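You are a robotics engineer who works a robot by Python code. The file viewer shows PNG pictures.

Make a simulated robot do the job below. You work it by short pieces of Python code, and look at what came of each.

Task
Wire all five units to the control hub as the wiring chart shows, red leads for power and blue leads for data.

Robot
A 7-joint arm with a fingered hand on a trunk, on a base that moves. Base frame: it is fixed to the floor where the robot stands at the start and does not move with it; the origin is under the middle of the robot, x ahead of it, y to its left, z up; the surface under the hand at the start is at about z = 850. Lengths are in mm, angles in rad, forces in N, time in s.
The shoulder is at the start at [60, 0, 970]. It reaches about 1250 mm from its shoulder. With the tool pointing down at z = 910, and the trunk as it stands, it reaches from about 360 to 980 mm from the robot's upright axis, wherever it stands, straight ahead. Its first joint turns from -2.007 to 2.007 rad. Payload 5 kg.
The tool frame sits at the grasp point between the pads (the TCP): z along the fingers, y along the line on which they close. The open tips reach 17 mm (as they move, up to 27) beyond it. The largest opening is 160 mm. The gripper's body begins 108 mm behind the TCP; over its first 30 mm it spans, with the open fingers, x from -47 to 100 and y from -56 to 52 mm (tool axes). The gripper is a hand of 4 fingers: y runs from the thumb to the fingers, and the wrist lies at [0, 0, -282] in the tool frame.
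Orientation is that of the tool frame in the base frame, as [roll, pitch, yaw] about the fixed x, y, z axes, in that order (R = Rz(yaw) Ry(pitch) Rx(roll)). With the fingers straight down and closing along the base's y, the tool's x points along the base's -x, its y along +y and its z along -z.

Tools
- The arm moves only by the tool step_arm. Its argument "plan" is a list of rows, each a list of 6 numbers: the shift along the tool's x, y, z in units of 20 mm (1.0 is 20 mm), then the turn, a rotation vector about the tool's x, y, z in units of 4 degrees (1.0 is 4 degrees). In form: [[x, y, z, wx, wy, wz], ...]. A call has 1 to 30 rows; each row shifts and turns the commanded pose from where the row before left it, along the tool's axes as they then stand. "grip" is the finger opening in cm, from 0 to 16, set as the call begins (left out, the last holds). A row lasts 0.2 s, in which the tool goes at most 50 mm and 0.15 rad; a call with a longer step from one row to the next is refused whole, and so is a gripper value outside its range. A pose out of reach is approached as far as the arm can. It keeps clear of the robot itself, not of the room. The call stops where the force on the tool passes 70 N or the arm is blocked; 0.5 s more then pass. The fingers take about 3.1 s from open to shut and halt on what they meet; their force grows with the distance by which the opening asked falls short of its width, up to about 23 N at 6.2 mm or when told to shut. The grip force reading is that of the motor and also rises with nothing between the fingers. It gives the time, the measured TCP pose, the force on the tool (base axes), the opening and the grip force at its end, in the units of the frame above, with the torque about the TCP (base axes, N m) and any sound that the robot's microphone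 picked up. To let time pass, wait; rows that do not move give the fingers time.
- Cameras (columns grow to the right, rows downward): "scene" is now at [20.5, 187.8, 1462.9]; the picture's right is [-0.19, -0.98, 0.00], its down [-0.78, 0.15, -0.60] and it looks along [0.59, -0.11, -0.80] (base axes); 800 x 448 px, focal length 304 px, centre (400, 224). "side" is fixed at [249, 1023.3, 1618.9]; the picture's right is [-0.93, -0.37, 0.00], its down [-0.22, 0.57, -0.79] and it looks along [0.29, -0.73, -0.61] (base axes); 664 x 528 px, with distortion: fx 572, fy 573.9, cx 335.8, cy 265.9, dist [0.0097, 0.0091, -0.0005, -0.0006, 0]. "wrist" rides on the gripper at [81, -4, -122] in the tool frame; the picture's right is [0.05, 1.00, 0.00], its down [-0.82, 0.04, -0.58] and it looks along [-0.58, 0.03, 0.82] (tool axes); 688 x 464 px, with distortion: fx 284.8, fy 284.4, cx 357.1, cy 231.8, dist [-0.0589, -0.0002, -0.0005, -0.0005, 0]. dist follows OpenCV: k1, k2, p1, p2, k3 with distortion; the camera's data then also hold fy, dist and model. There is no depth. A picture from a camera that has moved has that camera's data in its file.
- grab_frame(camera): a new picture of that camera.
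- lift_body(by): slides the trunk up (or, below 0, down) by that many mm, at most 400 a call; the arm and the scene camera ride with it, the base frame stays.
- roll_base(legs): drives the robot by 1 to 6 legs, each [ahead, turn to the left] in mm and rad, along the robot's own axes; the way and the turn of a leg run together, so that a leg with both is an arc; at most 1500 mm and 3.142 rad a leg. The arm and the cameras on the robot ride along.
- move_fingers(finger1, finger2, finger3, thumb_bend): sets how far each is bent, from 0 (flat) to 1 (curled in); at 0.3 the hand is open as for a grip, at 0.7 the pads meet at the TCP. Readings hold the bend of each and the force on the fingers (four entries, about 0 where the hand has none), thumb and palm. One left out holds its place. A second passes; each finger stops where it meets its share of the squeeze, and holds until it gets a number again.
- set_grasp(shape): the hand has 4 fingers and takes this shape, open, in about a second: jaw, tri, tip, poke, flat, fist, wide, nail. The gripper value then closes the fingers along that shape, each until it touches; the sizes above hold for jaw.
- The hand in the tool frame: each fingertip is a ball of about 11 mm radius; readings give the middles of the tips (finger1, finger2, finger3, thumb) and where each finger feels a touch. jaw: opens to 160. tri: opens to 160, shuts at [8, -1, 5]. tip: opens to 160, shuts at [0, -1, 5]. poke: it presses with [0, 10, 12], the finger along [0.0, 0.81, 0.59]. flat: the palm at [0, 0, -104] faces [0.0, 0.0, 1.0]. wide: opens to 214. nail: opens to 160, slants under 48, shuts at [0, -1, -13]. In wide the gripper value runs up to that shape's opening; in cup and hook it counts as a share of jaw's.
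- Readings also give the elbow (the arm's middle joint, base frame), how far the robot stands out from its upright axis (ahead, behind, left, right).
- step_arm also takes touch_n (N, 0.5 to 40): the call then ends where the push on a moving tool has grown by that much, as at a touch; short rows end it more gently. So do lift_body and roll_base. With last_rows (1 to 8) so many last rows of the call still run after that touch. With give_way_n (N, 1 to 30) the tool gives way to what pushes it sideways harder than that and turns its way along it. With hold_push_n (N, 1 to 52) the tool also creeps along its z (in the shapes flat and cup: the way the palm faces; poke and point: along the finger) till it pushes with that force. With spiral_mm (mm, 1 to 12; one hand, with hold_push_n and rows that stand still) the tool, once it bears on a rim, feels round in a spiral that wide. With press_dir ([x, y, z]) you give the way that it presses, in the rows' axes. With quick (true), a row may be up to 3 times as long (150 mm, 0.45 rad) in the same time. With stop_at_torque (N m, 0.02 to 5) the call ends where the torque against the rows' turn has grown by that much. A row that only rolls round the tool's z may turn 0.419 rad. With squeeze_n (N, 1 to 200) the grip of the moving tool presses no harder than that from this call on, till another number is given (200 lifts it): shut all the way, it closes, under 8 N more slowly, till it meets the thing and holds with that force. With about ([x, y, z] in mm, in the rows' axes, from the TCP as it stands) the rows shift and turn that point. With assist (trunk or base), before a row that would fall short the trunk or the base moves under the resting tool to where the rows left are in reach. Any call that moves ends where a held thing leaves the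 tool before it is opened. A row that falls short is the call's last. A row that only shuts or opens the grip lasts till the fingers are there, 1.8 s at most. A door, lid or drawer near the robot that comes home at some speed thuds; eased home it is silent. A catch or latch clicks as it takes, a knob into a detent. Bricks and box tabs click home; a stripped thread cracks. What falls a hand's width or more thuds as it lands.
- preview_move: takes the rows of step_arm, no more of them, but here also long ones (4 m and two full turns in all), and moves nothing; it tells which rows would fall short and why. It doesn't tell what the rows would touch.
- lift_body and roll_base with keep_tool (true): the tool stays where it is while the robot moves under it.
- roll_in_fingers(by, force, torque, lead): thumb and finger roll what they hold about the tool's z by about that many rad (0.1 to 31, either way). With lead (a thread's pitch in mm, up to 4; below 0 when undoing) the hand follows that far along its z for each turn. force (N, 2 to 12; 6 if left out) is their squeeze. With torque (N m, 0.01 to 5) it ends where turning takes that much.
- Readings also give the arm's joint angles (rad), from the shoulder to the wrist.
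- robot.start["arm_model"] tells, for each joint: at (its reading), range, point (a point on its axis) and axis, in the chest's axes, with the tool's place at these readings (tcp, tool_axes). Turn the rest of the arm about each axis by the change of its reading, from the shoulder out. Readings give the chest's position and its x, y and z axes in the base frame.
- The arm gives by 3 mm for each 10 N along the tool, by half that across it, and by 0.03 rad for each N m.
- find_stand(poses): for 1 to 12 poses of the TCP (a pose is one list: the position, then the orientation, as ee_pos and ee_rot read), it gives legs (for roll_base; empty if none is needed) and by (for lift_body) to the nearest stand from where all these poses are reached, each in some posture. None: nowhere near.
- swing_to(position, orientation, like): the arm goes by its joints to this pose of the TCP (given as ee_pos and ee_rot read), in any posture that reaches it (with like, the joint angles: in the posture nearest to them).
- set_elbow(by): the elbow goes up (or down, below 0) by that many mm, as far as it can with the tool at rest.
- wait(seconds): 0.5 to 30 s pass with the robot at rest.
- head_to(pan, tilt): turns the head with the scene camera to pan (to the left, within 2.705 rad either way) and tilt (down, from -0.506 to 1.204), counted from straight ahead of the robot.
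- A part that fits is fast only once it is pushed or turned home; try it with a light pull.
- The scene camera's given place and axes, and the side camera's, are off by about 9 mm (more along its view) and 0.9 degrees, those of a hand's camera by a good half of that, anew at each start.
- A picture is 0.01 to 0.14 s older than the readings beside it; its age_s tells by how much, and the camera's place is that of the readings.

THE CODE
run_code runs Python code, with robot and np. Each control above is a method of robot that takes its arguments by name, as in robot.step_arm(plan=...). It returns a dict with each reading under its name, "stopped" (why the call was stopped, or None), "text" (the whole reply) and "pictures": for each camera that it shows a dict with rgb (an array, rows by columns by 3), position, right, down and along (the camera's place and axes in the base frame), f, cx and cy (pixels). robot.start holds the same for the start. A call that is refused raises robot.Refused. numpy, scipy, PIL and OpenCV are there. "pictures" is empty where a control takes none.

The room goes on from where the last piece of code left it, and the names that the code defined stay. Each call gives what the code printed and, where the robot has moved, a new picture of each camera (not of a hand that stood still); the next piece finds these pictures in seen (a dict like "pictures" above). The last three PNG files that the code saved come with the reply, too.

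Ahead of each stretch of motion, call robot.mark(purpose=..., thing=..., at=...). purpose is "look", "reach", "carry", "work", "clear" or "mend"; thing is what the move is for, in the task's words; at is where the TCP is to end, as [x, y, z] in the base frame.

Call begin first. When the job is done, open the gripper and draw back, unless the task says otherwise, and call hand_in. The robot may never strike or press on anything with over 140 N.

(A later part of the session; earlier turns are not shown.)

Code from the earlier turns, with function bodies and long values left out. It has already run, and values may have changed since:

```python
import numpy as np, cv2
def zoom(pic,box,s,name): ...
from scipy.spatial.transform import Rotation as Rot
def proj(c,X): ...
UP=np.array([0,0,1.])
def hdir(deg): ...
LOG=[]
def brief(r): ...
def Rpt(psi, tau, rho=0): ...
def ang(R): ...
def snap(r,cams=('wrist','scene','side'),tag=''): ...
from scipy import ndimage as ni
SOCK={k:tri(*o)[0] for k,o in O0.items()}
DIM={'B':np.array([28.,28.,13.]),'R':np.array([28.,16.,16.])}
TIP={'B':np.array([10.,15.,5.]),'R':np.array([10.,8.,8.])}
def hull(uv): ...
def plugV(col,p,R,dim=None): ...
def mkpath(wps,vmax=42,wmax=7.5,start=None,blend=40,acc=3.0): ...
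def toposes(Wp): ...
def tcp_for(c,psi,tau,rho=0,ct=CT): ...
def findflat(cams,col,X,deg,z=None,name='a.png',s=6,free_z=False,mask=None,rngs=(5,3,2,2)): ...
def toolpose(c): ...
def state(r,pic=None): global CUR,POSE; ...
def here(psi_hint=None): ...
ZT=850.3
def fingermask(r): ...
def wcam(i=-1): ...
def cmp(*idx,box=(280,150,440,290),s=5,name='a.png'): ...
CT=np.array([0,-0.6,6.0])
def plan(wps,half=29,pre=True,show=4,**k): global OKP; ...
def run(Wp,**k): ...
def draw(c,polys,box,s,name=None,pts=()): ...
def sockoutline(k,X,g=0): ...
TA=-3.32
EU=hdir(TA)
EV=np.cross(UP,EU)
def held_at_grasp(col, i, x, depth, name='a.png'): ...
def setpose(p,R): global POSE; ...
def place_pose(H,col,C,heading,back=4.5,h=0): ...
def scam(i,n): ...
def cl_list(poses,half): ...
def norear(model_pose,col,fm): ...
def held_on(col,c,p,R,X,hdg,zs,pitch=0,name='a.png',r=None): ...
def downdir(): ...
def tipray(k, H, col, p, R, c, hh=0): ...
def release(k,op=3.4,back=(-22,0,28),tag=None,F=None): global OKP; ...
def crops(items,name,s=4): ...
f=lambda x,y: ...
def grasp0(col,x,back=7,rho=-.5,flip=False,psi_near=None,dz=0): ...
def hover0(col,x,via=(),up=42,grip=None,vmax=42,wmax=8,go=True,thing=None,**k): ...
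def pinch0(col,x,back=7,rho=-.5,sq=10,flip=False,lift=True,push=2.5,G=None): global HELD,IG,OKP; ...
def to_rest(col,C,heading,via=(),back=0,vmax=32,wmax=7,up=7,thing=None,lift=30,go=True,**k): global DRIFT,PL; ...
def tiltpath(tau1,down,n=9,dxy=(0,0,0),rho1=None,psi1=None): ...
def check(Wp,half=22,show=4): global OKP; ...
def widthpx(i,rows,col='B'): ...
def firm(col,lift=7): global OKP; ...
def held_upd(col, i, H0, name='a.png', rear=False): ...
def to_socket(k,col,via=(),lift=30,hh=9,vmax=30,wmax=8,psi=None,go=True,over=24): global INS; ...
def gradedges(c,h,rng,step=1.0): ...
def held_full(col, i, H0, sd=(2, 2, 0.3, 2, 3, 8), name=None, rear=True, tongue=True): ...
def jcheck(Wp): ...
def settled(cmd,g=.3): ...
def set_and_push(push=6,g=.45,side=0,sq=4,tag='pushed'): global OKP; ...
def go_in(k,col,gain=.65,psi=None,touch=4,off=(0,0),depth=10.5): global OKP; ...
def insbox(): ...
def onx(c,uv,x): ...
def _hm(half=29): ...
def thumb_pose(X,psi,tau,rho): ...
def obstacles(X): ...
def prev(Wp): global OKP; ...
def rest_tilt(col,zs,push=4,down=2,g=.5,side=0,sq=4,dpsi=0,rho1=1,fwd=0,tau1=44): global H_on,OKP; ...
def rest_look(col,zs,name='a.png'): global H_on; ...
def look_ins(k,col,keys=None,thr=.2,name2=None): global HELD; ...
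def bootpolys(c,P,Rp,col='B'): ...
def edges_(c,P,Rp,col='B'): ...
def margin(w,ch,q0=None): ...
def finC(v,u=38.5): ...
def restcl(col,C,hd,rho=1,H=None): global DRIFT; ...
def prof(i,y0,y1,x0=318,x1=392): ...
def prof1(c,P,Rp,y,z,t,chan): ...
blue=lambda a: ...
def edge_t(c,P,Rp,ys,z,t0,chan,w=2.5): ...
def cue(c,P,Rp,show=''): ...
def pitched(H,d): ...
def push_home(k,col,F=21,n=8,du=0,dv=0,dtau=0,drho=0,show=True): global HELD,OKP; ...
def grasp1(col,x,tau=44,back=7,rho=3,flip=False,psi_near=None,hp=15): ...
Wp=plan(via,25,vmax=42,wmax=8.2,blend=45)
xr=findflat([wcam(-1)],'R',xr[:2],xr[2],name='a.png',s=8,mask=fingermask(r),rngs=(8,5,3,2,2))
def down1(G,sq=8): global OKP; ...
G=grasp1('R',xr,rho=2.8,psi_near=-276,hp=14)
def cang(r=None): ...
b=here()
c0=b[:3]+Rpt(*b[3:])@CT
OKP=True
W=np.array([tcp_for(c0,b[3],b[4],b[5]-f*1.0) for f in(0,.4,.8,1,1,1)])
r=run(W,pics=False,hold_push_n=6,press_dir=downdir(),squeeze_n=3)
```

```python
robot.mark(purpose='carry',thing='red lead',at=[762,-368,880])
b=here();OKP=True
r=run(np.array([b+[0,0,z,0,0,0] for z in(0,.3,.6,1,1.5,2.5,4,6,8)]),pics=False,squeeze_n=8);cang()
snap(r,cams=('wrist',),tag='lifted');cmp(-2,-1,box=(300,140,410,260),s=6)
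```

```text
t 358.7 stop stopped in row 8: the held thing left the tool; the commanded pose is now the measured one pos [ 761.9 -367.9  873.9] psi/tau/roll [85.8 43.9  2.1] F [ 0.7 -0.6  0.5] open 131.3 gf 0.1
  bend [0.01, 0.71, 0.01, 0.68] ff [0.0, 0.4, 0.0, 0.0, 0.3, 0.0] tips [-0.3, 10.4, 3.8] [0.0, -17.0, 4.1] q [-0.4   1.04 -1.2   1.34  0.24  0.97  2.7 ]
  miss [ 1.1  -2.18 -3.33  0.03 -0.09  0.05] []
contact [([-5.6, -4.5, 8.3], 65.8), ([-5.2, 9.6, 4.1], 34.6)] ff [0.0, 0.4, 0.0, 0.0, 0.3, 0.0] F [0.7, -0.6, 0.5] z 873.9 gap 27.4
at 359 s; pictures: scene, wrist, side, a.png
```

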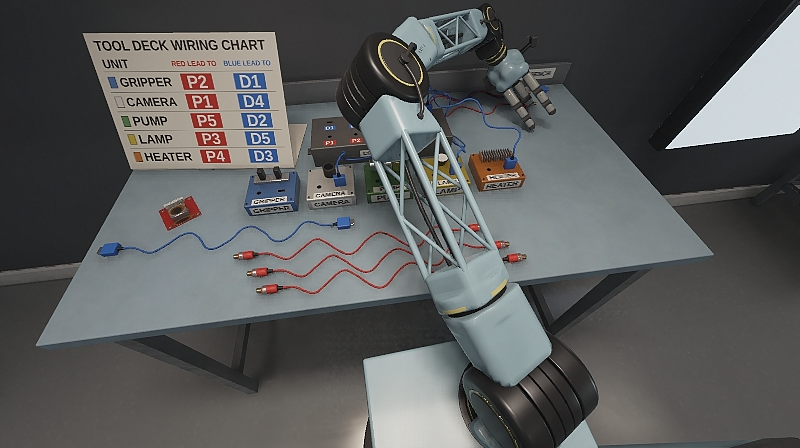

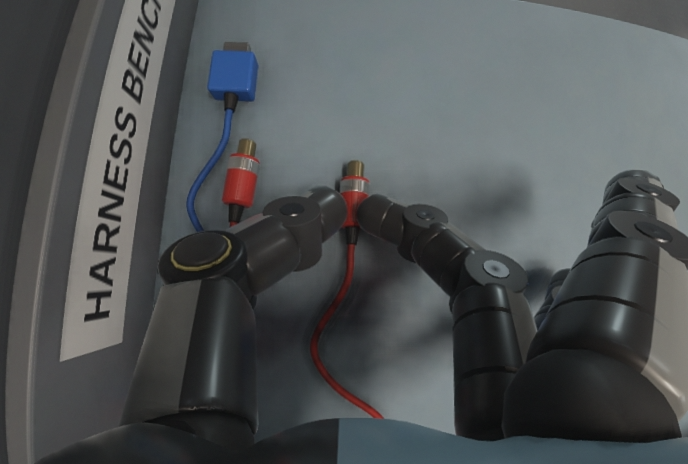

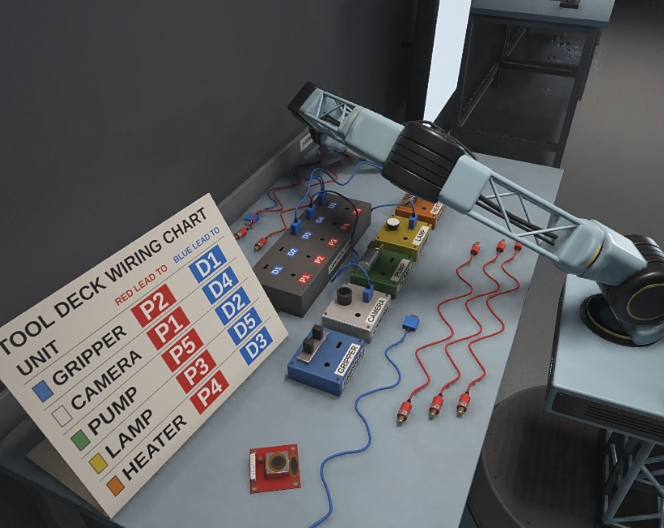

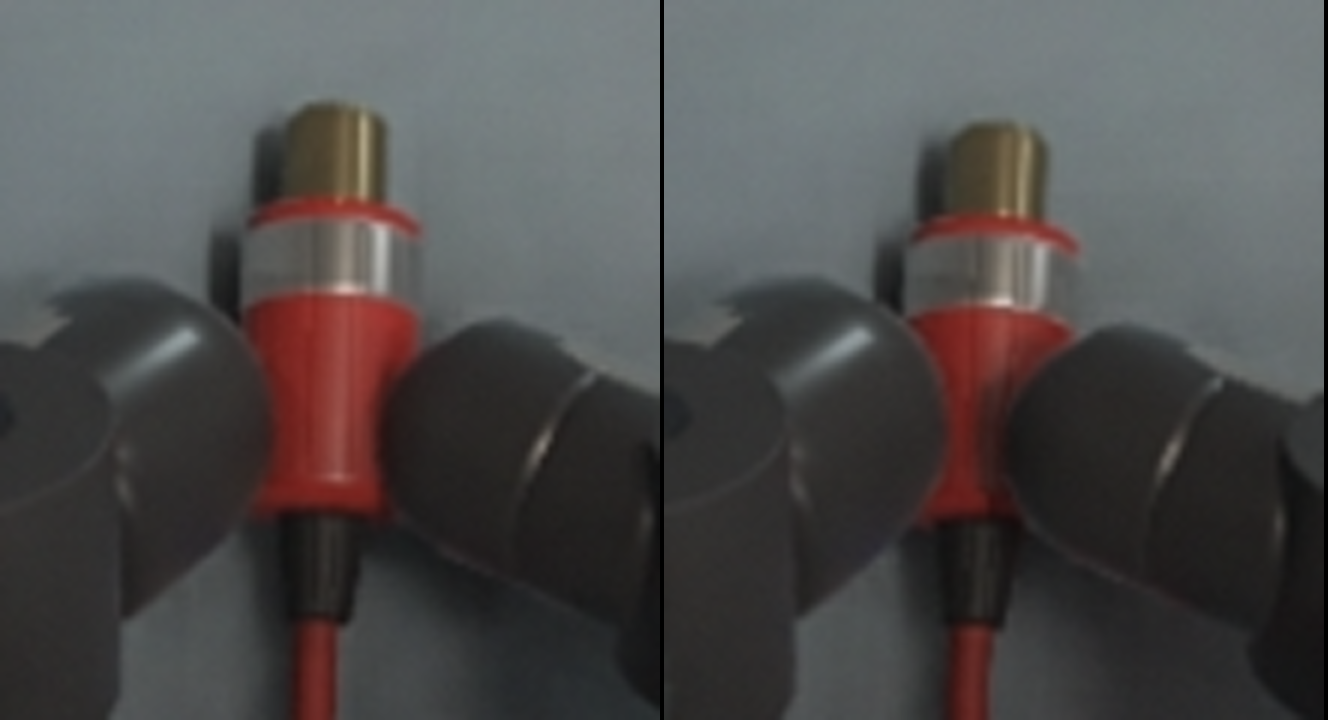

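```python
for i,l in enumerate(LOG[:60]):
    r=l['r']
    if r is None: continue
    print(i,l['tag'],r.get('shape'),r['time_s'],'op',r['opening'],np.round(ang(toolpose(l['wrist'])[1]),0) if 'wrist' in l else '',r['fingertips'][1],r['fingertips'][3],r['finger forces'][1],r.get('touch') and [r['touch'][1],r['touch'][3]])
```

```text
0 start jaw 0.0 op 160.1 [ 0. -0. -0.] [-0.2, 89.9, 7.8] [-0.3, -91.3, 4.0] 0.1 None
1 start2 fingers 10.2 op 41.1 [ 0. -0. -0.] [0.8, 30.8, 4.9] [0.0, -21.9, -5.7] 0.1 None
2 rolled fingers 13.5 op 74.9 [-0.  0. -0.] [-0.1, 25.8, 6.1] [-0.5, -29.6, 3.4] 0.0 None
3 above B3b fingers 16.2 op 122.8 [-3. 47. -0.] [-0.1, 25.8, 6.1] [-0.5, -29.6, 3.4] 0.0 None
4 hover B3b fingers 19.0 op 144.7 [-3. 47. -0.] [-0.1, 25.8, 6.1] [-0.5, -29.6, 3.4] 0.0 None
5 near B3b fingers 20.5 op 144.7 [-12.  46.   0.] [-0.1, 25.8, 6.1] [-0.5, -29.6, 3.4] 0.0 None
6 before pinch fingers 22.2 op 144.5 [-12.  46.  -0.] [-0.1, 25.8, 6.1] [-0.3, -28.9, 3.9] 0.0 [None, [-8.6, -32.4, 18.6]]
7 pinched fingers 23.1 op 138.9 [-12.  46.   0.] [-0.4, 20.7, 8.1] [0.0, -23.2, 5.8] 5.9 [[-0.8, 12.1, 8.1], [-3.9, -17.4, 11.3]]
8 lifted fingers 24.6 op 139.2 [-12.  46.   0.] [-0.4, 20.7, 8.1] [0.0, -23.2, 5.8] 5.8 [[-0.8, 13.0, 8.4], [-2.6, -13.2, 7.6]]
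9 firm fingers 25.8 op 121.1 [-12.  46.   0.] [0.4, 13.0, 4.8] [-0.6, -5.5, -1.3] 0.1 None
10 nail36 nail 30.2 op 35.4 [-12.  46.   0.] [-0.2, 28.1, -11.7] [-0.1, -31.1, -13.2] 0.0 None
11 tip34 tip 34.5 op 34.2 [-12.  46.   0.] [-0.2, 27.2, 6.3] [0.0, -30.2, 4.0] 0.0 None
12 down tip 37.3 op 34.0 [-15.  44.   1.] [-0.2, 27.2, 6.3] [0.0, -30.2, 4.0] 0.1 [None, [-7.2, -32.7, 19.0]]
13 pinched tip 38.5 op 22.3 [-15.  44.   1.] [-0.3, 20.4, 6.3] [0.2, -23.7, 3.8] 8.0 [[-2.4, 12.0, 7.0], [-1.5, -14.4, 5.5]]
14 lifted tip 40.0 op 22.5 [-15.  44.   2.] [-0.3, 20.4, 6.3] [0.2, -23.7, 3.8] 5.1 [[-2.0, 12.6, 7.3], [-2.3, -13.7, 6.5]]
15 spares fingers 41.0 op 129.2 [-15.  44.   2.] [-0.3, 20.4, 6.3] [0.2, -23.7, 3.8] 5.0 [[-1.5, 12.2, 7.5], [-2.1, -13.9, 6.3]]
16 hover lD fingers 43.7 op 131.5 [ -7. -13.   0.] [-0.3, 20.4, 6.3] [0.2, -22.6, 3.2] 4.9 [[-2.3, 11.3, 7.6], [-2.2, -14.4, 6.5]]
17 hover lD fingers 48.0 op 131.5 [ -2. -46.   2.] [-0.3, 20.4, 6.3] [0.2, -22.6, 3.2] 4.6 [[-2.1, 11.6, 7.8], [-1.7, -13.6, 7.5]]
18 over lD fingers 49.4 op 131.5 [ -2. -46.   2.] [-0.3, 20.4, 6.3] [0.2, -22.6, 3.2] 4.5 [[-2.4, 11.9, 7.8], [-1.1, -13.5, 6.8]]
19 in lD fingers 50.9 op 133.1 [ -2. -46.   2.] [-0.4, 12.1, 3.5] [0.3, -17.6, 1.8] 0.1 None
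20 after pop fingers 50.9 op 133.1 [ -2. -46.   2.] [-0.4, 12.1, 3.5] [0.3, -17.6, 1.8] 0.1 None
21 hover fallen tip 54.0 op 34.9 [-12.  18.  -0.] [-0.3, 27.7, 6.0] [0.7, -30.0, 4.0] 0.0 None
22 slid tip 59.3 op 33.6 [-12.  12.   0.] [-0.3, 27.7, 6.0] [0.7, -30.0, 4.0] 0.0 [None, [-8.1, -34.6, 19.2]]
23 hooked tip 63.9 op 35.9 [-12.  -8.   0.] [-0.3, 27.7, 6.0] [0.7, -30.0, 4.0] 0.0 None
24 near tip 66.4 op 35.9 [-20.  22.  -0.] [-0.3, 27.7, 6.0] [0.7, -30.0, 4.0] 0.3 [[-9.3, 31.5, -0.6], None]
25 pinched tip 68.8 op 23.8 [-18.  22.  -1.] [-0.2, 22.4, 5.9] [-0.2, -25.3, 4.7] 0.7 [[0.3, 13.3, 6.2], [-5.8, -24.6, 16.2]]
26 pinched tip 70.2 op 23.3 [-18.  22.  -1.] [-0.2, 20.5, 6.2] [-0.4, -24.0, 4.5] 3.8 [[-0.3, 13.1, 6.1], [-1.9, -16.3, 9.0]]
27 lifted tip 71.8 op 23.2 [-18.  22.  -0.] [-0.2, 20.5, 6.2] [-0.4, -24.0, 4.5] 3.5 [[-0.2, 13.4, 6.0], [-0.9, -13.1, 7.6]]
28 over head tip 75.3 op 22.4 [58. 22. -1.] [-0.2, 20.5, 6.2] [-0.4, -24.0, 4.5] 3.8 [[-0.4, 12.7, 5.5], [-1.7, -13.4, 7.0]]
29 on head tip 77.7 op 21.6 [58. 22. -0.] [-0.2, 20.5, 6.2] [0.5, -22.4, 4.0] 4.3 [[-0.2, 13.3, 6.0], [-1.0, -12.8, 7.1]]
30 released on head tip 79.7 op 34.0 [58. 22. -0.] [-0.3, 27.3, 6.3] [-0.1, -29.8, 3.5] 0.2 None
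31 astride tip 82.1 op 33.8 [58. 45.  2.] [0.1, 28.0, 5.9] [-0.1, -29.8, 3.5] 0.1 None
32 centred pinch tip 86.3 op 24.5 [50. 42.  2.] [0.7, 18.7, 4.4] [-0.3, -23.3, 2.8] 18.4 [[-0.8, 10.5, 4.1], [-0.1, -15.8, 5.6]]
33 hover lD fingers 91.3 op 137.1 [ -2. -48.   8.] [-0.6, 18.3, 5.1] [-0.3, -23.3, 2.8] 19.7 [[-0.4, 11.2, 4.7], [0.9, -14.7, 3.8]]
34 in lD fingers 93.9 op 137.1 [ -2. -48.   8.] [-0.6, 18.3, 5.1] [-0.3, -23.3, 2.8] 19.8 [[0.5, 10.4, 4.0], [0.7, -15.1, 4.6]]
35 spiral lD fingers 110.8 op 138.1 [ -2. -48.   8.] [-0.4, 19.1, 4.5] [0.1, -22.5, 1.8] 20.6 [[-0.9, 11.8, 3.3], [1.3, -13.8, 4.9]]
36 push lD fingers 113.1 op 138.0 [ -2. -48.   8.] [-0.4, 19.1, 4.5] [0.1, -22.5, 1.8] 21.2 [[0.1, 11.8, 3.8], [0.9, -13.6, 3.9]]
37 hold lD fingers 114.5 op 137.2 [ -2. -49.   7.] [-0.4, 19.1, 4.5] [1.0, -21.8, 2.8] 23.2 [[0.1, 12.7, 3.8], [3.6, -16.5, 8.2]]
38 let go lD tip 116.8 op 32.4 [ -2. -48.   8.] [-0.1, 23.3, 5.5] [0.6, -25.3, 3.1] 0.0 [None, [6.7, -25.6, 16.1]]
39 up lD tip 118.1 op 32.5 [ -2. -44.   2.] [0.2, 23.6, 4.6] [-0.3, -26.5, 3.1] 0.2 None
40 regrip lD tip 120.6 op 22.5 [ -2. -44.   3.] [0.1, 19.3, 5.9] [0.1, -23.5, 3.6] 19.3 [[-0.1, 13.5, 5.4], [0.0, -13.7, 4.3]]
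41 push lD tip 123.3 op 22.5 [ -2. -44.   3.] [0.5, 19.3, 4.2] [0.1, -23.5, 3.6] 19.8 [[0.5, 13.3, 5.1], [0.0, -13.2, 4.4]]
42 push lD 2 fingers 124.2 op 135.2 [ -1. -44.   2.] [0.5, 19.3, 4.2] [0.1, -23.5, 3.6] 20.4 [[-0.5, 13.0, 5.5], [-0.1, -12.5, 4.1]]
43 press lD fingers 125.3 op 131.5 [ -2. -45.   2.] [0.5, 19.3, 4.2] [0.2, -23.3, 3.0] 23.2 [[-0.2, 13.6, 5.0], [0.0, -12.4, 3.4]]
44 pull lD fingers 126.8 op 131.5 [ -2. -44.   3.] [0.5, 19.3, 4.2] [0.1, -22.2, 2.2] 20.7 [[0.9, 12.4, 4.7], [-0.3, -12.6, 3.7]]
45 pull lD fingers 127.9 op 131.4 [ -2. -43.   3.] [-0.1, 19.8, 6.3] [0.1, -22.2, 2.2] 20.5 [[-1.1, 13.2, 4.4], [-0.8, -12.7, 3.9]]
46 re-press fingers 129.0 op 131.4 [ -2. -44.   3.] [-0.1, 19.8, 6.3] [-0.3, -22.1, 3.0] 21.3 [[0.4, 12.7, 4.9], [-0.3, -13.3, 3.7]]
47 re-press fingers 130.1 op 131.2 [ -2. -44.   2.] [0.2, 19.8, 4.4] [-0.3, -22.1, 3.0] 23.1 [[-0.4, 12.5, 4.8], [0.5, -13.3, 4.0]]
48 clear lD tip 132.9 op 36.5 [ -2. -44.   3.] [0.1, 28.6, 7.3] [0.3, -30.9, 4.6] 0.0 None
49 hover tip 139.1 op 36.5 [173.  44.   0.] [0.1, 28.6, 7.3] [0.3, -30.9, 4.6] 0.1 None
50 down tip 142.8 op 34.4 [152.  44.   2.] [0.1, 28.6, 7.3] [0.9, -30.8, 3.7] 0.0 [None, [-8.1, -33.9, 19.1]]
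51 pinched tip 144.9 op 18.9 [152.  44.   2.] [-0.6, 18.7, 6.4] [-0.7, -23.4, 4.0] 11.1 [[-1.6, 12.3, 9.1], [-2.3, -14.2, 7.0]]
52 over head tip 149.1 op 19.7 [-131.   45.    2.] [0.4, 20.1, 7.1] [-0.6, -24.1, 3.4] 3.6 [[-3.3, 11.9, 9.7], [-2.8, -14.4, 6.3]]
Traceback (most recent call last):
  File "code189", line 4, in <module>
    print(i,l['tag'],r.get('shape'),r['time_s'],'op',r['opening'],np.round(ang(toolpose(l['wrist'])[1]),0) if 'wrist' in l else '',r['fingertips'][1],r['fingertips'][3],r['finger forces'][1],r.get('touch') and [r['touch'][1],r['touch'][3]])
                                    ~^^^^^^^^^^
KeyError: 'time_s'
at 359 s; pictures: none, as the robot has not moved
```

```python
print(LOG[10]['r']['fingertips'],LOG[10]['r']['bend'],LOG[11]['r']['fingertips'])
crops([(LOG[10]['wrist'],(60,120,688,464))],'a.png',s=2);crops([(LOG[11]['wrist'],(60,120,688,464))],'b.png',s=2)
c=LOG[10]['side'];p,R=toolpose(LOG[10]['wrist']);u=proj(scam(10,'side'),p[None])[0].astype(int);print(u)
crops([(LOG[10]['side'],(u[0]-70,u[1]-90,u[0]+70,u[1]+40)),(LOG[11]['side'],(u[0]-70,u[1]-90,u[0]+70,u[1]+40))],'c.png',s=6)
```

```text
[[30.0, 124.1, -15.3], [-0.2, 28.1, -11.7], [-29.8, 118.1, -8.2], [-0.1, -31.1, -13.2]] [0.01, 0.66, 0.06, 0.51] [[29.5, 121.3, -11.5], [-0.2, 27.2, 6.3], [-29.1, 123.6, -15.3], [0.0, -30.2, 4.0]]
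530
Traceback (most recent call last):
  File "code190", line 4, in <module>
    crops([(LOG[10]['side'],(u[0]-70,u[1]-90,u[0]+70,u[1]+40)),(LOG[11]['side'],(u[0]-70,u[1]-90,u[0]+70,u[1]+40))],'c.png',s=6)
                             ~^^^
IndexError: invalid index to scalar variable.
at 359 s; pictures: a.png, b.png
```

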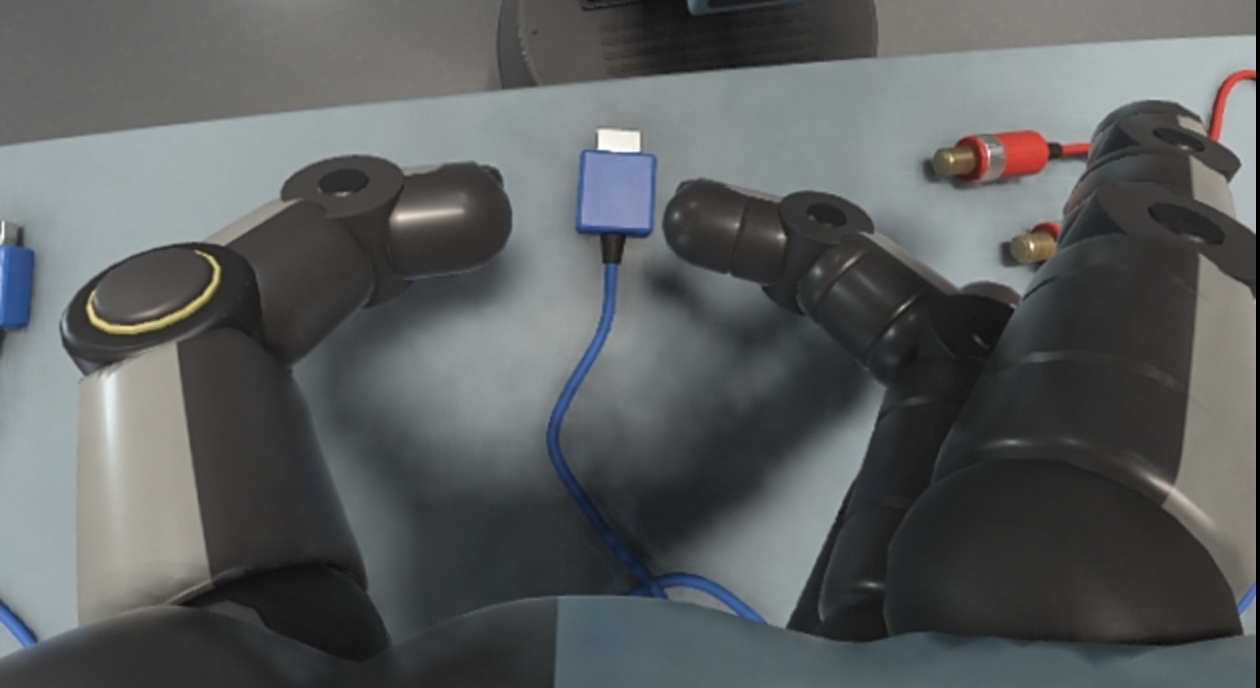

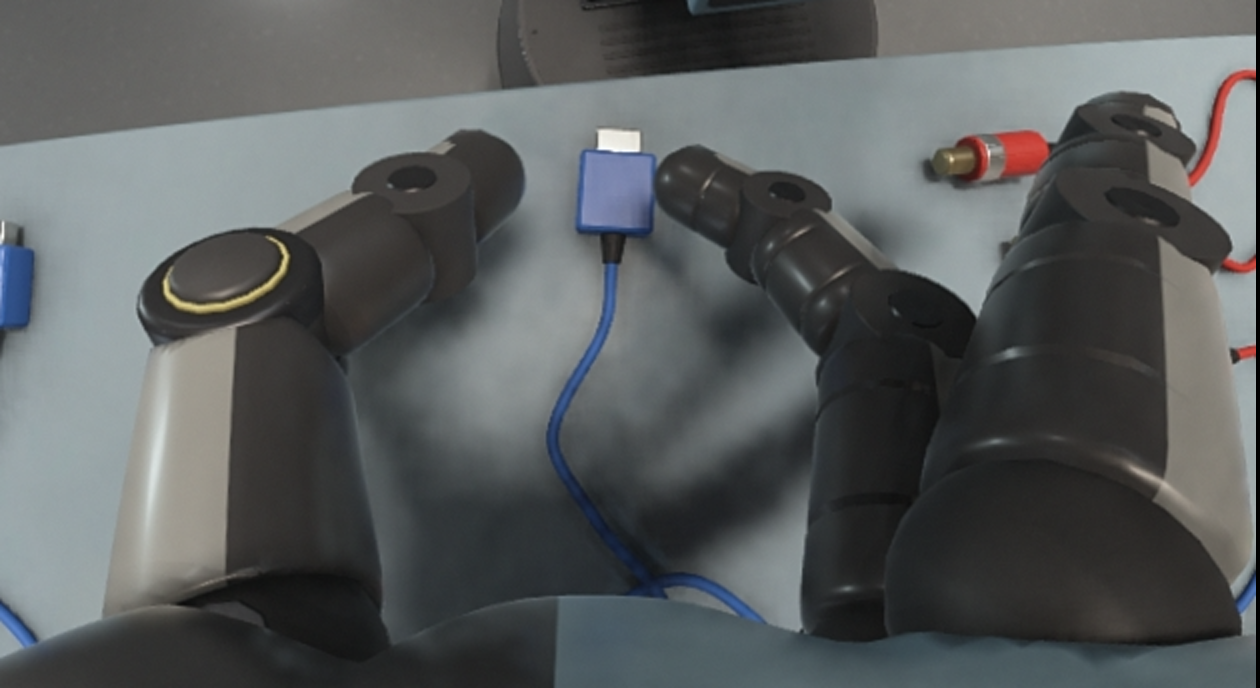

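```python
c=wcam(-1);xr=findflat([wcam(-4)],'R',xr[:2],xr[2],name=None,mask=fingermask(LOG[-4]['r']),rngs=(4,3,2,2));print([l['tag'] for l in LOG[-5:]])
xr[:2]-=.5*hdir(xr[2])[:2]
G=grasp1('R',xr,tau=0,back=6,rho=-2.5,psi_near=-276,hp=14);print(G,here(),cl_list(toposes([G]),25)[:3])
b=here();c0=b[:3]+Rpt(*b[3:])@CT;c1=G[:3]+Rpt(*G[3:])@CT
robot.mark(purpose='mend',thing='red lead: grip its plug again, upright',at=G[:3].round().tolist())
OKP=True;W=tiltpath(0,0,n=8,dxy=np.r_[(c1-c0)[:2],-1.5],rho1=-2.5,psi1=G[3]);W=np.vstack([W[:1],W])
r=run(W,pics=False,grip=2.8,quiet=True)
r=run(np.array([G+[0,0,3.6-k*1.2,0,0,0] for k in range(8)]),pics=False,touch_n=2.5,quiet=True,squeeze_n=6)
p,R=POSE;print('touch',r['stopped'] is not None,r.get('touch'),'off',here()-G,'pinch height %.1f'%((p+R@CT)[2]-ZT),r['finger forces'],r['force'])
snap(r,cams=('wrist',),tag='down');zoom(LOG[-1]['wrist'],(270,130,440,270),5,'a.png')
```

```text
plug [ 762.24 -380.52  -93.23] err 0.35 [115]
['hover', 'down', 'pinched', 'pressed', 'lifted']
[ 761.39 -373.94  869.25 -274.23    0.     -2.5 ] [ 763.71 -368.63  874.73 -274.25   43.94    2.  ] [(np.float64(0.9), 'table', 'f2'), (np.float64(31.0), 'board', 'thumb'), (np.float64(50.9), 'wall', 'thumb')]
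touch True [None, [3.5, 23.0, 17.9], None, None] off [-1.15  1.82 -0.55 -0.19 -0.25  0.13] pinch height 12.4 [0.0, 1.3, 0.0, 0.0, 0.0, 0.1] [0.6, -0.1, 0.7]
at 363 s; pictures: scene, wrist, side, a.png
```

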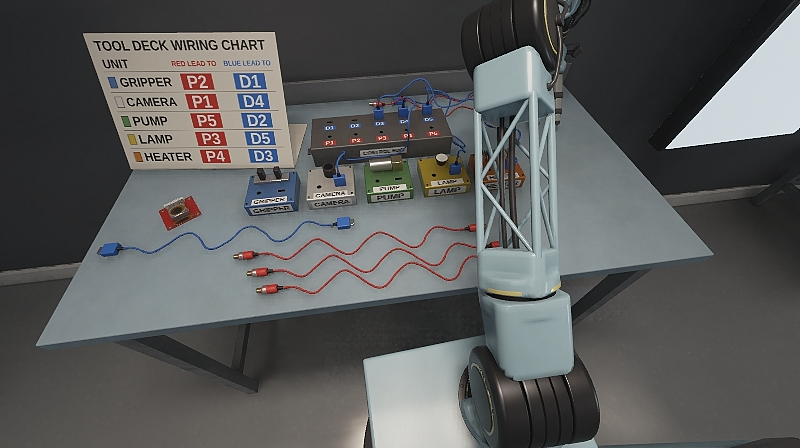

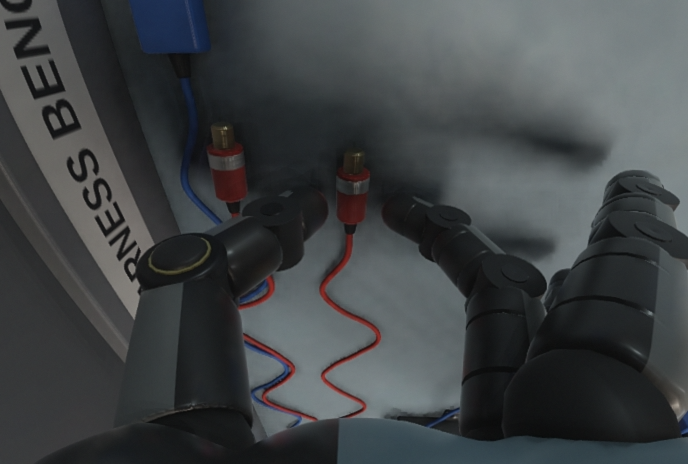

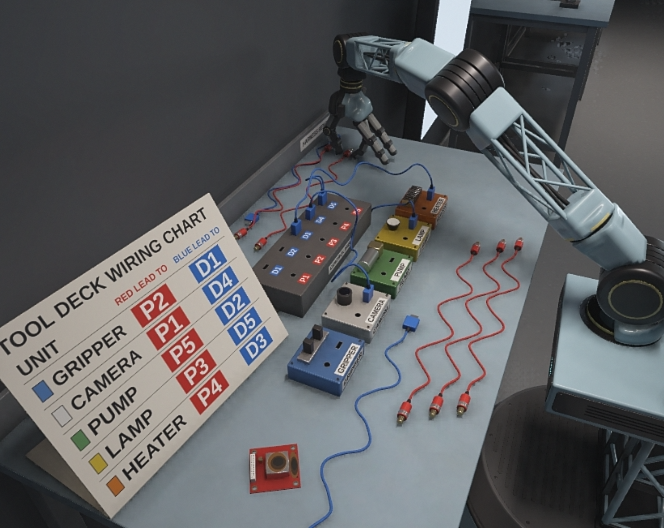

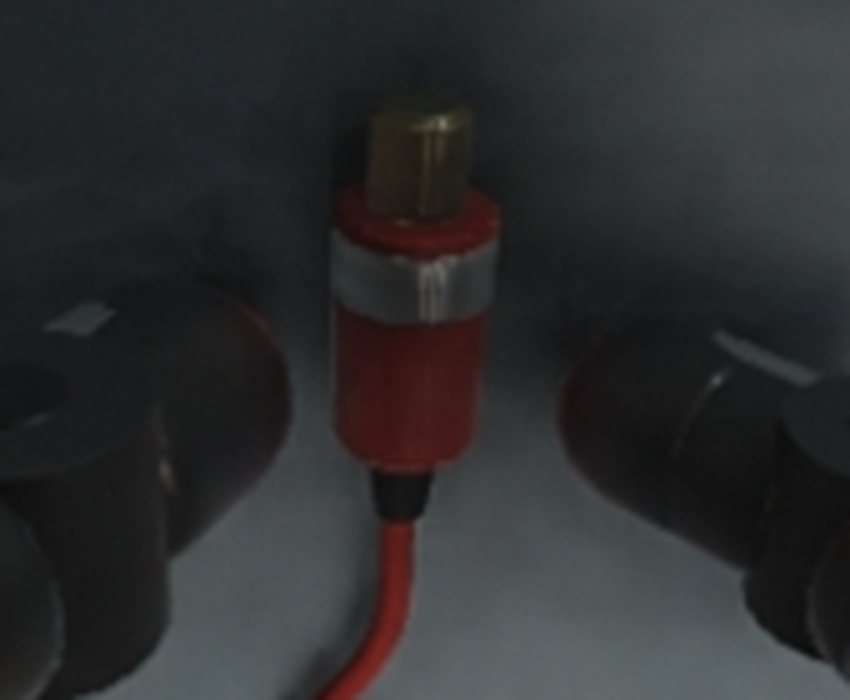

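```python
r=state(robot.move_fingers(finger2=.74,thumb_bend=.74));cang()
b=here();OKP=True
r=run(np.array([b]*4),pics=False,hold_push_n=4,press_dir=downdir(),squeeze_n=6);cang()
snap(r,cams=('wrist',),tag='pinched');IG=len(LOG)-1;cmp(-2,-1,box=(300,140,410,260),s=5)
```

```text
contact [([-0.7, -8.5, 3.4], 22.2), ([0.0, 10.5, 3.4], 17.9)] ff [0.0, 1.8, 0.0, 0.0, 2.1, 0.1] F [-0.7, -0.9, 0.5] z 868.8 gap 35.3
t 365.3 stop None pos [ 760.1 -372.   868.1] psi/tau/roll [85.6 -0.2 -2.3] F [-0.09  0.13  2.12] open 129.5 gf 4.5
  bend [0.01, 0.66, 0.01, 0.68] ff [0.0, 3.9, 0.1, 0.1, 4.2, 0.0] tips [0.7, 18.5, 5.0] [-0.2, -15.0, 3.5] q [ 0.06  0.86 -0.8   1.13  0.62  1.34  2.41]
  miss [ 0.57  0.59  0.13 -0.04  0.05 -0.01] []
contact [([-1.0, -7.8, 2.7], 20.3), ([0.4, 10.4, 3.5], 18.7)] ff [0.0, 3.9, 0.1, 0.1, 4.2, 0.0] F [-0.1, -1.7, 3.8] z 868.1 gap 33.5
at 365 s; pictures: scene, wrist, side, a.png
```

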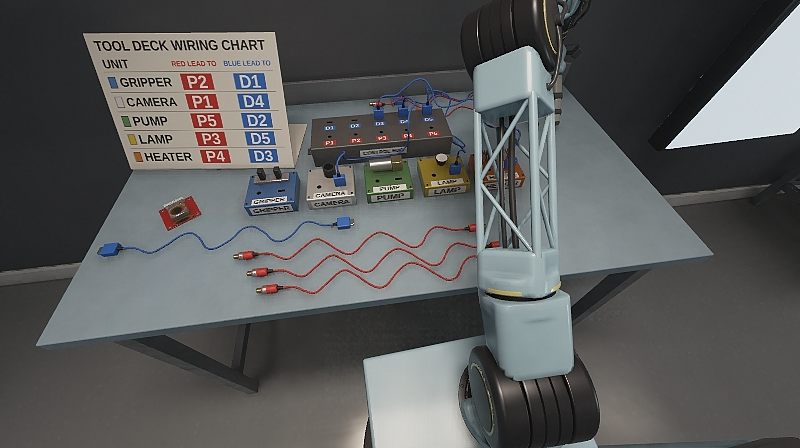

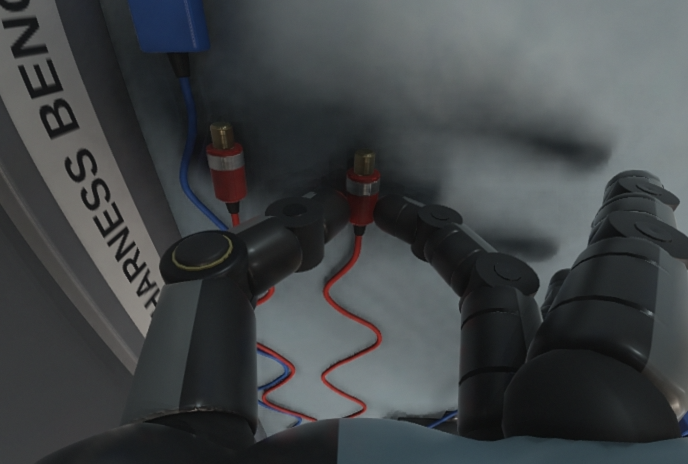

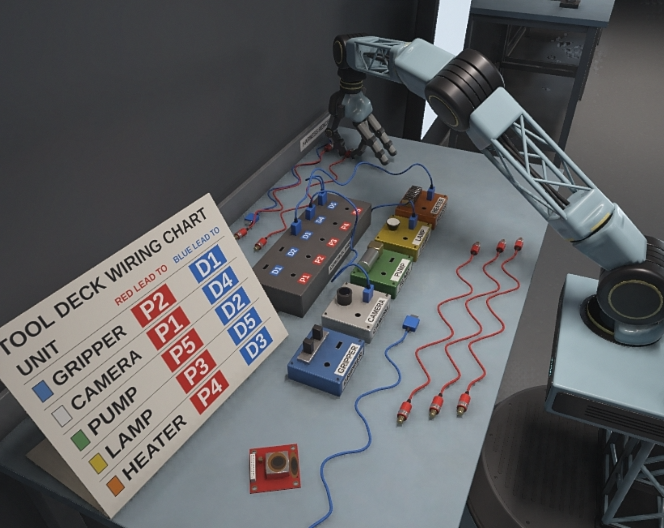

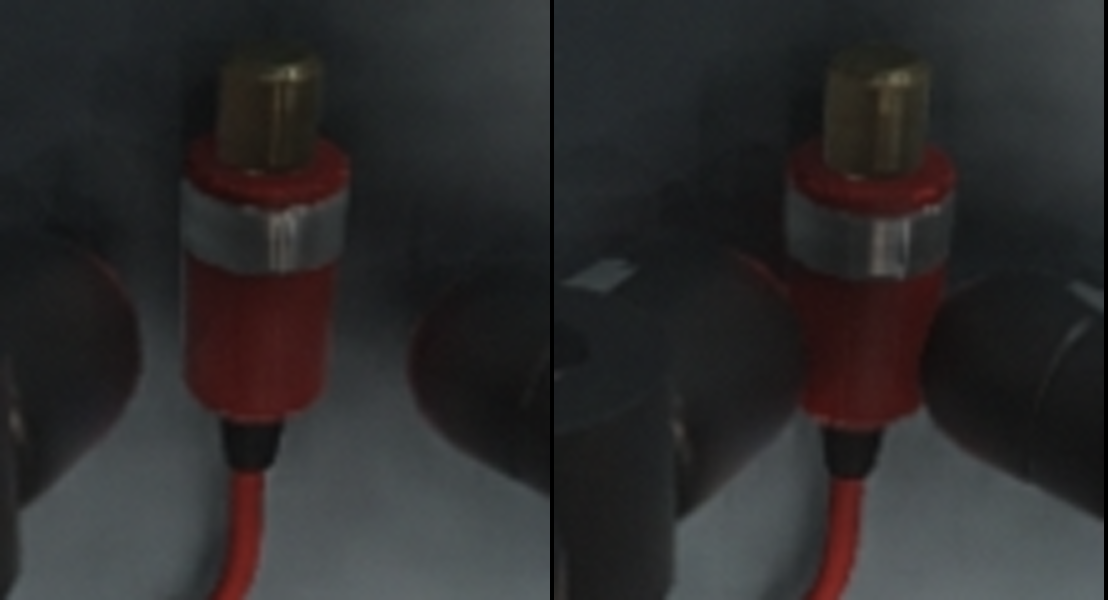

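```python
robot.mark(purpose='carry',thing='red lead',at=[760,-372,885])
b=here();OKP=True
r=run(np.array([b+[0,0,z,0,0,0] for z in(0,3,8,13,16,17)]),pics=False);cang()
snap(r,cams=('wrist',),tag='lifted');cmp(-2,-1,box=(300,140,410,260),s=5)
```

```text
t 366.4 stop None pos [ 759.  -370.9  883.1] psi/tau/roll [85.6 -0.3 -2.3] F [ 0.5  0.7 -0.1] open 129.6 gf 2.6
  bend [0.01, 0.66, 0.01, 0.68] ff [0.1, 2.2, 0.1, 0.1, 2.1, 0.1] tips [0.7, 18.5, 5.0] [-0.2, -15.0, 3.5] q [ 0.06  0.85 -0.81  1.12  0.61  1.37  2.42]
  miss [ 0.54  0.4  -2.64 -0.01 -0.05  0.04] []
contact [([-0.9, -7.3, 3.1], 23.9), ([0.1, 10.3, 3.4], 18.3)] ff [0.1, 2.2, 0.1, 0.1, 2.1, 0.1] F [0.5, 0.7, -0.1] z 883.1 gap 33.5
at 366 s; pictures: scene, wrist, side, a.png
```

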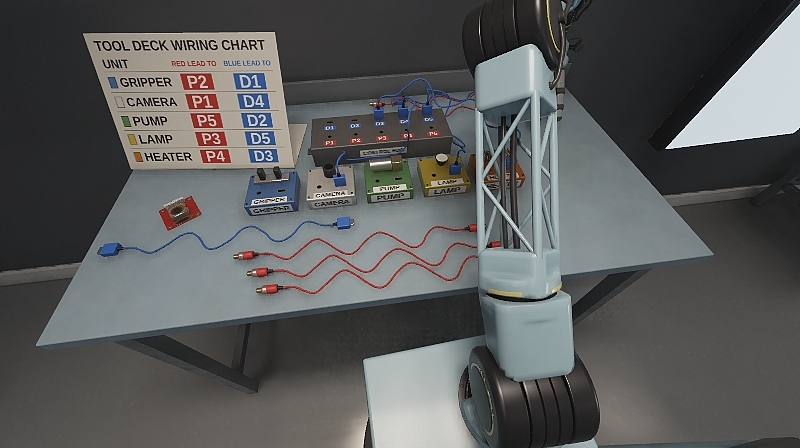

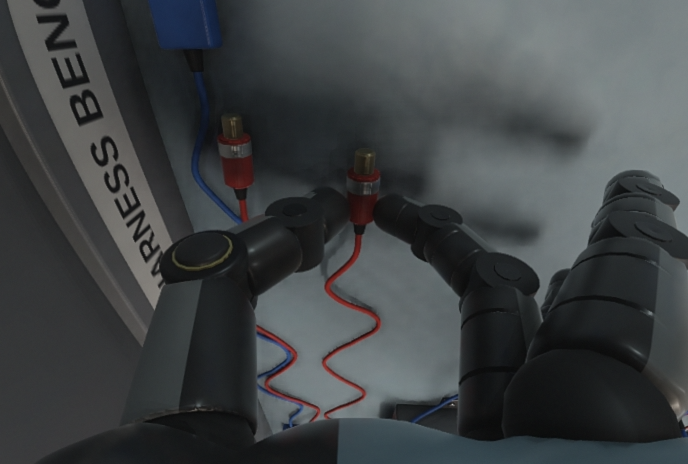

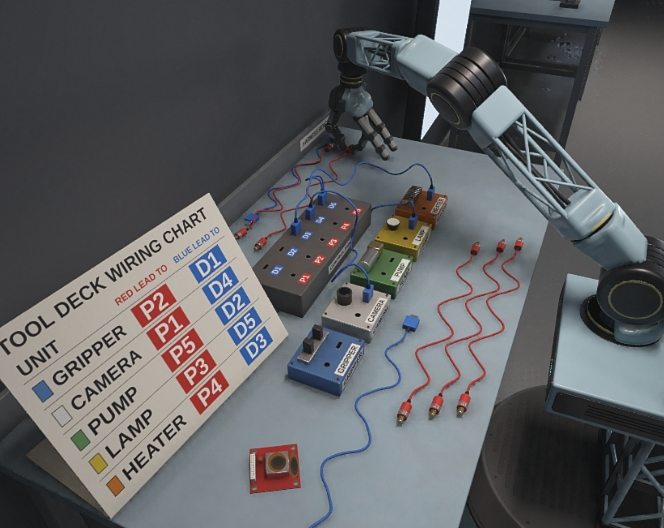

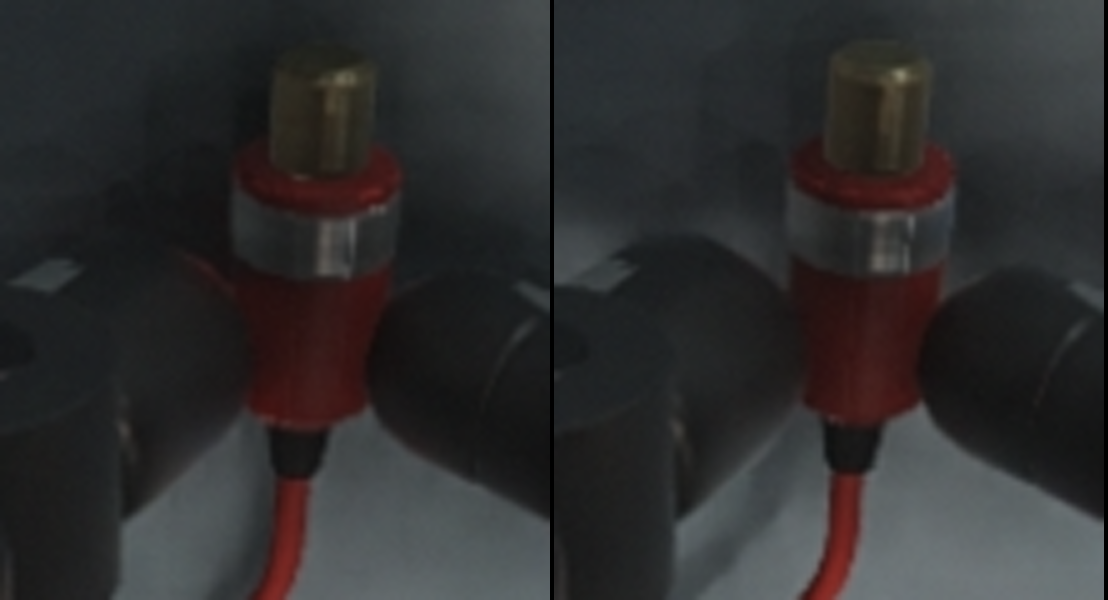

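```python
print(np.linalg.norm(sockoutline('P5',SOCK['P5'])-SOCK['P5'],axis=1)[:2])
DIM['R']=np.array([28.,15.8,15.8]);TIP['R']=np.array([9.,9.4,9.4])
HELD=held_at_grasp('R',IG,np.r_[761,-380,-93],17.8,name='a.png')
# the bench's right edge
for i,l in enumerate(LOG):
    if l['tag']=='hover' and i>110: print(i,toolpose(l['wrist'])[0])
```

```text
[5.2 5.2]
held [6.66 2.42 9.78] axis [ 1.    0.02 -0.  ] w [ 0.02 -1.    0.04] err 0.32 43 pose-depth 18.3
117 [ 711.41 -511.15  910.97]
127 [ 761.48 -365.38  910.2 ]
at 366 s; pictures: a.png
```

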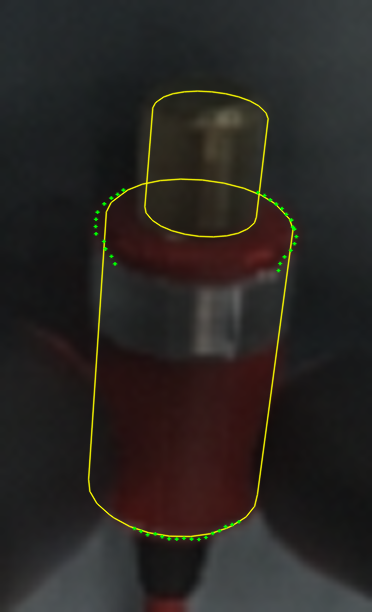

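```python
def findedge(c,P0,d,ts,rng=5,z=ZT,mask=None,name=None):
    # straight edge near P0 + t d (on height z): returns sideways offsets (to the left of d)
    n=np.cross(UP,d);im=ni.gaussian_filter(c['rgb'].astype(float),(.6,.6,0));o=np.arange(-rng,rng,.1);out=[];pts=[]
    for t in ts:
        v=0
        for dt in(-1,0,1):
            X=np.r_[P0[:2],z]+(t+dt)*d+o[:,None]*n;uv=proj(c,X);v=v+np.array([ni.map_coordinates(im[...,k],[uv[:,1],uv[:,0]],order=1) for k in range(3)])
        g=np.linalg.norm(v[:,6:]-v[:,:-6],axis=0);j=g.argmax()+3;q=proj(c,np.r_[P0[:2],z]+t*d+o[j]*n)
        if mask is None or mask(c,q[None])[0]: out.append((t,o[j],g.max()));pts.append(q)
    out=np.array(out);print('edge offsets',np.round(out[:,1],1))
    return out,np.array(pts)
E0=np.r_[700,-546.1,ZT]
o,pts=findedge(wcam(117),E0,EU,np.arange(-10,61,10),mask=fingermask(LOG[117]['r']))
draw(wcam(117),[],(330,20,470,220),4,'a.png',pts=pts)
def edge_pose(H,C,heading,rho,h=0):
    a=hdir(heading);Rp=Rot.from_rotvec(np.radians(rho)*a).as_matrix()
    P=place_pose(H,'R',C,heading,0,h);R=Rp@Rpt(*P[3:]);cen=C+(DIM['R'][2]/2+h)*UP
    an=ang(R);an[0]+=360*np.round((P[3]-an[0])/360);return np.r_[cen-R@H[0],an]
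HELD=(HELD[0],np.array([[1,.0,0],[0,-1,0],[0,0,-1.]]).T@Rot.from_euler('z',-1,degrees=True).as_matrix());print(HELD)
for rho in(25,-25): print(edge_pose(HELD,E0+2*EV,TA,rho))
```

```text
edge offsets [-0.  -0.1  0.1  0.3  0.2  0.5  0.5 -0.2]
(array([6.66, 2.42, 9.78]), array([[ 1.  ,  0.02,  0.  ],
       [ 0.02, -1.  ,  0.  ],
       [ 0.  ,  0.  , -1.  ]]))
[ 693.31 -545.76  868.04 -182.22    0.47  -25.  ]
[ 693.79 -537.51  866.09 -182.22   -0.47   25.  ]
at 366 s; pictures: a.png
```

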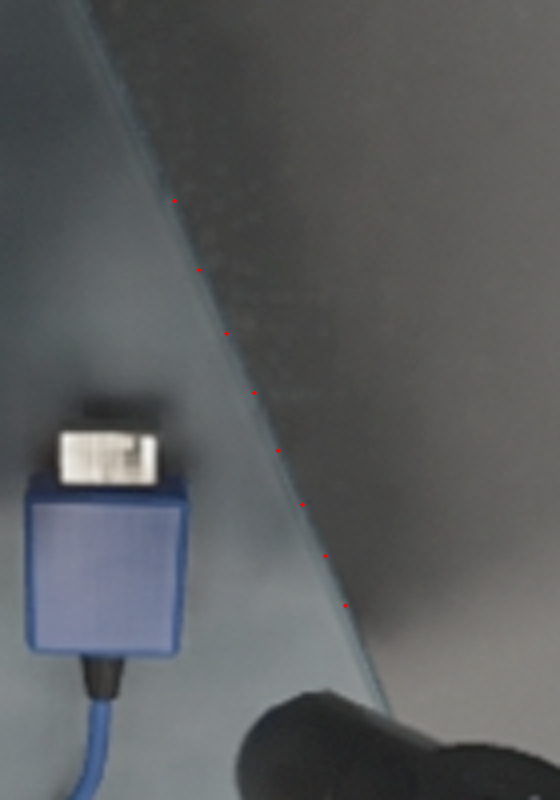

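```python
C=E0+2.5*EV;PL=edge_pose(HELD,C,TA,25);PL[3]=-182.2
Wp=plan([here()+[0,-15,14,0,0,0],np.r_[740,-480,912,-240,0,-10],PL+[3,3,34,-3,0,2],PL+[0,0,7,0,0,0]],18,vmax=26,wmax=7,blend=30,acc=4);jcheck(Wp)
robot.mark(purpose='carry',thing='red lead',at=PL[:3].round().tolist())
r=run(Wp,tag='over edge',squeeze_n=11);cang()
c=wcam(-1);o,pts=findedge(c,E0,EU,np.r_[-60:-19:10,40:91:10],mask=fingermask(r))
p,R=POSE;draw(c,[(hull(proj(c,V)),(255,255,0)) for V in plugV('R',p+R@HELD[0],R@HELD[1])],(290,60,440,290),4,'a.png',pts=pts)
```

```text
clear: table/f2 1.1@18, table/nail 15.0@0, table/thumb 16.6@18, table/f3 28.0@11
18 rows; would fall short: row 14, 15, 16, 17 (row 14: the arm would meet the robot's body; short by 5.0 mm and 0.052 rad; the last pose is in reach with the trunk moved by 200.0 mm; with assist the robot looks for a place from which the rows are in reach)
joint margins [1.17 1.16 1.76 0.   2.1  0.   0.58] j2min 0.84 ikerr 0.160 end [ 0.72  1.2  -0.46  0.3   0.76  1.97  0.84]
Traceback (most recent call last):
  File "code196", line 4, in <module>
    r=run(Wp,tag='over edge',squeeze_n=11);cang()
  File "code34", line 12, in run
    if not OKP: raise RuntimeError('preview not clean')
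                ^^^^^^^^^^^^^^^^^^^^^^^^^^^^^^^^^^^^^^^
RuntimeError: preview not clean
at 366 s; pictures: scene, wrist, side
```

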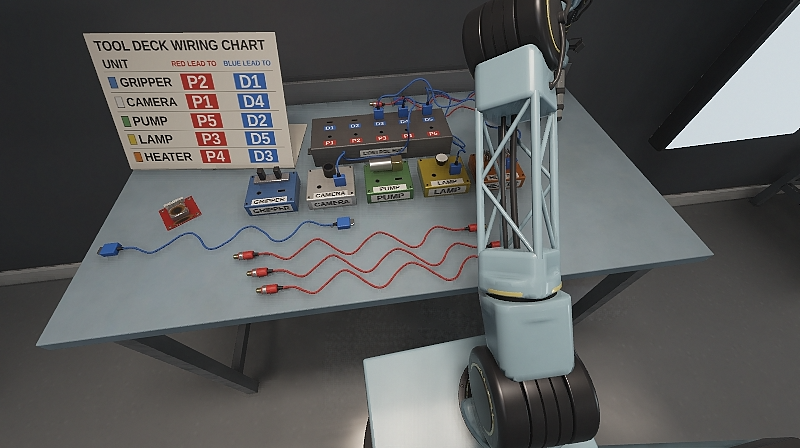

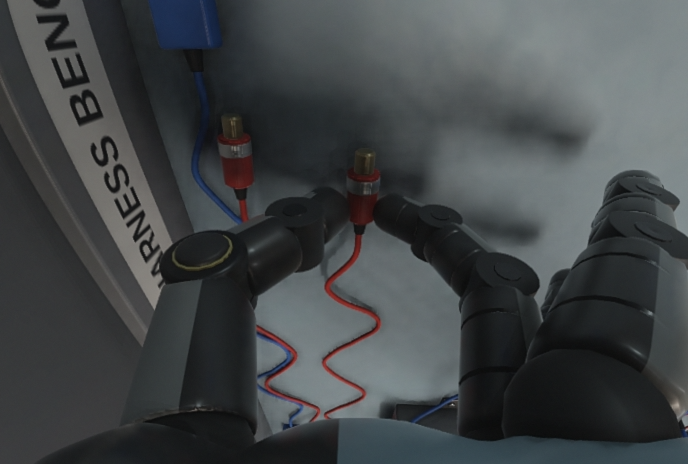

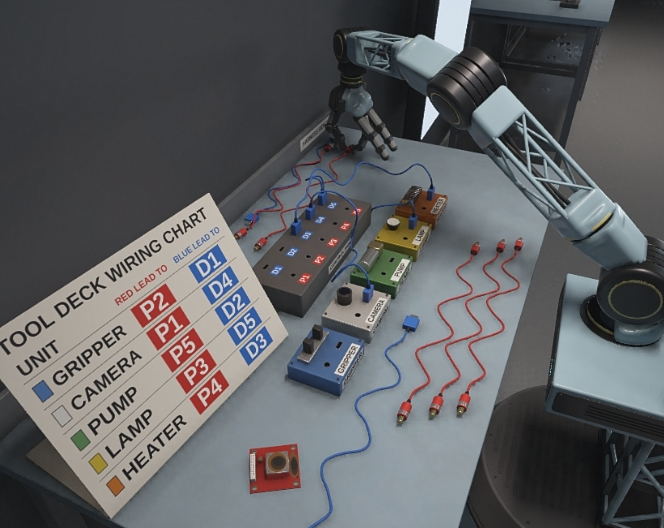

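```python
E1=E0-190*EU;C=E1+2.5*EV;PL=edge_pose(HELD,C,TA,25);PL[3]=-182.2
Wp=plan([here()+[0,-20,12,0,0,0],np.r_[715,-490,905,-262,0,-4],np.r_[610,-560,910,-225,0,-14],PL+[10,-4,30,-5,0,1],PL+[0,0,7,0,0,0]],18,vmax=26,wmax=7,blend=30,acc=4);jcheck(Wp)
T=np.array([tcp_for(PL[:3]+Rpt(*PL[3:])@CT,PL[3],t,PL[5]) for t in range(0,45,4)]);jcheck(np.vstack([Wp,T]))
robot.mark(purpose='carry',thing='red lead',at=PL[:3].round().tolist())
r=run(Wp,tag='over edge',squeeze_n=11);cang()
c=wcam(-1);o,pts=findedge(c,E1,EU,np.r_[-60:-19:10,40:91:10],mask=fingermask(r))
p,R=POSE;draw(c,[(hull(proj(c,V)),(255,255,0)) for V in plugV('R',p+R@HELD[0],R@HELD[1])],(290,60,440,290),4,'a.png',pts=pts)
```

```text
clear: table/f2 1.1@21, table/nail 15.0@0, table/thumb 16.6@21, table/f1 29.4@0
21 rows; every row is in reach
joint margins [1.25 1.05 1.76 0.97 2.23 0.37 0.58] j2min 0.74 ikerr 0.000 end [ 0.71  0.76 -0.42  1.2   0.51  1.63  0.47]
joint margins [1.02 0.86 1.76 0.84 1.74 0.37 0.58] j2min 0.55 ikerr 0.000 end [ 0.94  0.55 -0.27  1.73  1.12  1.2   0.  ]
t 368.1 stop stopped in row 5: the held thing left the tool; the commanded pose is now the measured one pos [ 754.7 -396.4  894.4] psi/tau/roll [86.5 -0.1 -2.7] F [-0.1  0.  -0.2] open 127.2 gf 0.1
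  bend [0.01, 0.68, 0.01, 0.68] ff [0.0, 0.0, 0.1, 0.0, 0.0, 0.0] tips [-0.1, 15.8, 4.0] [0.0, -12.9, 2.8] q [ 0.07  0.89 -0.91  1.07  0.7   1.42  2.35]
  miss [251.21 136.15  19.16 -91.22  -0.35  22.31] []
Traceback (most recent call last):
  File "code197", line 5, in <module>
    r=run(Wp,tag='over edge',squeeze_n=11);cang()
                                           ~~~~^^
  File "code187", line 4, in cang
    t=r['touch'][k]
      ~^^^^^^^^^
KeyError: 'touch'
at 368 s; pictures: scene, wrist, side
```

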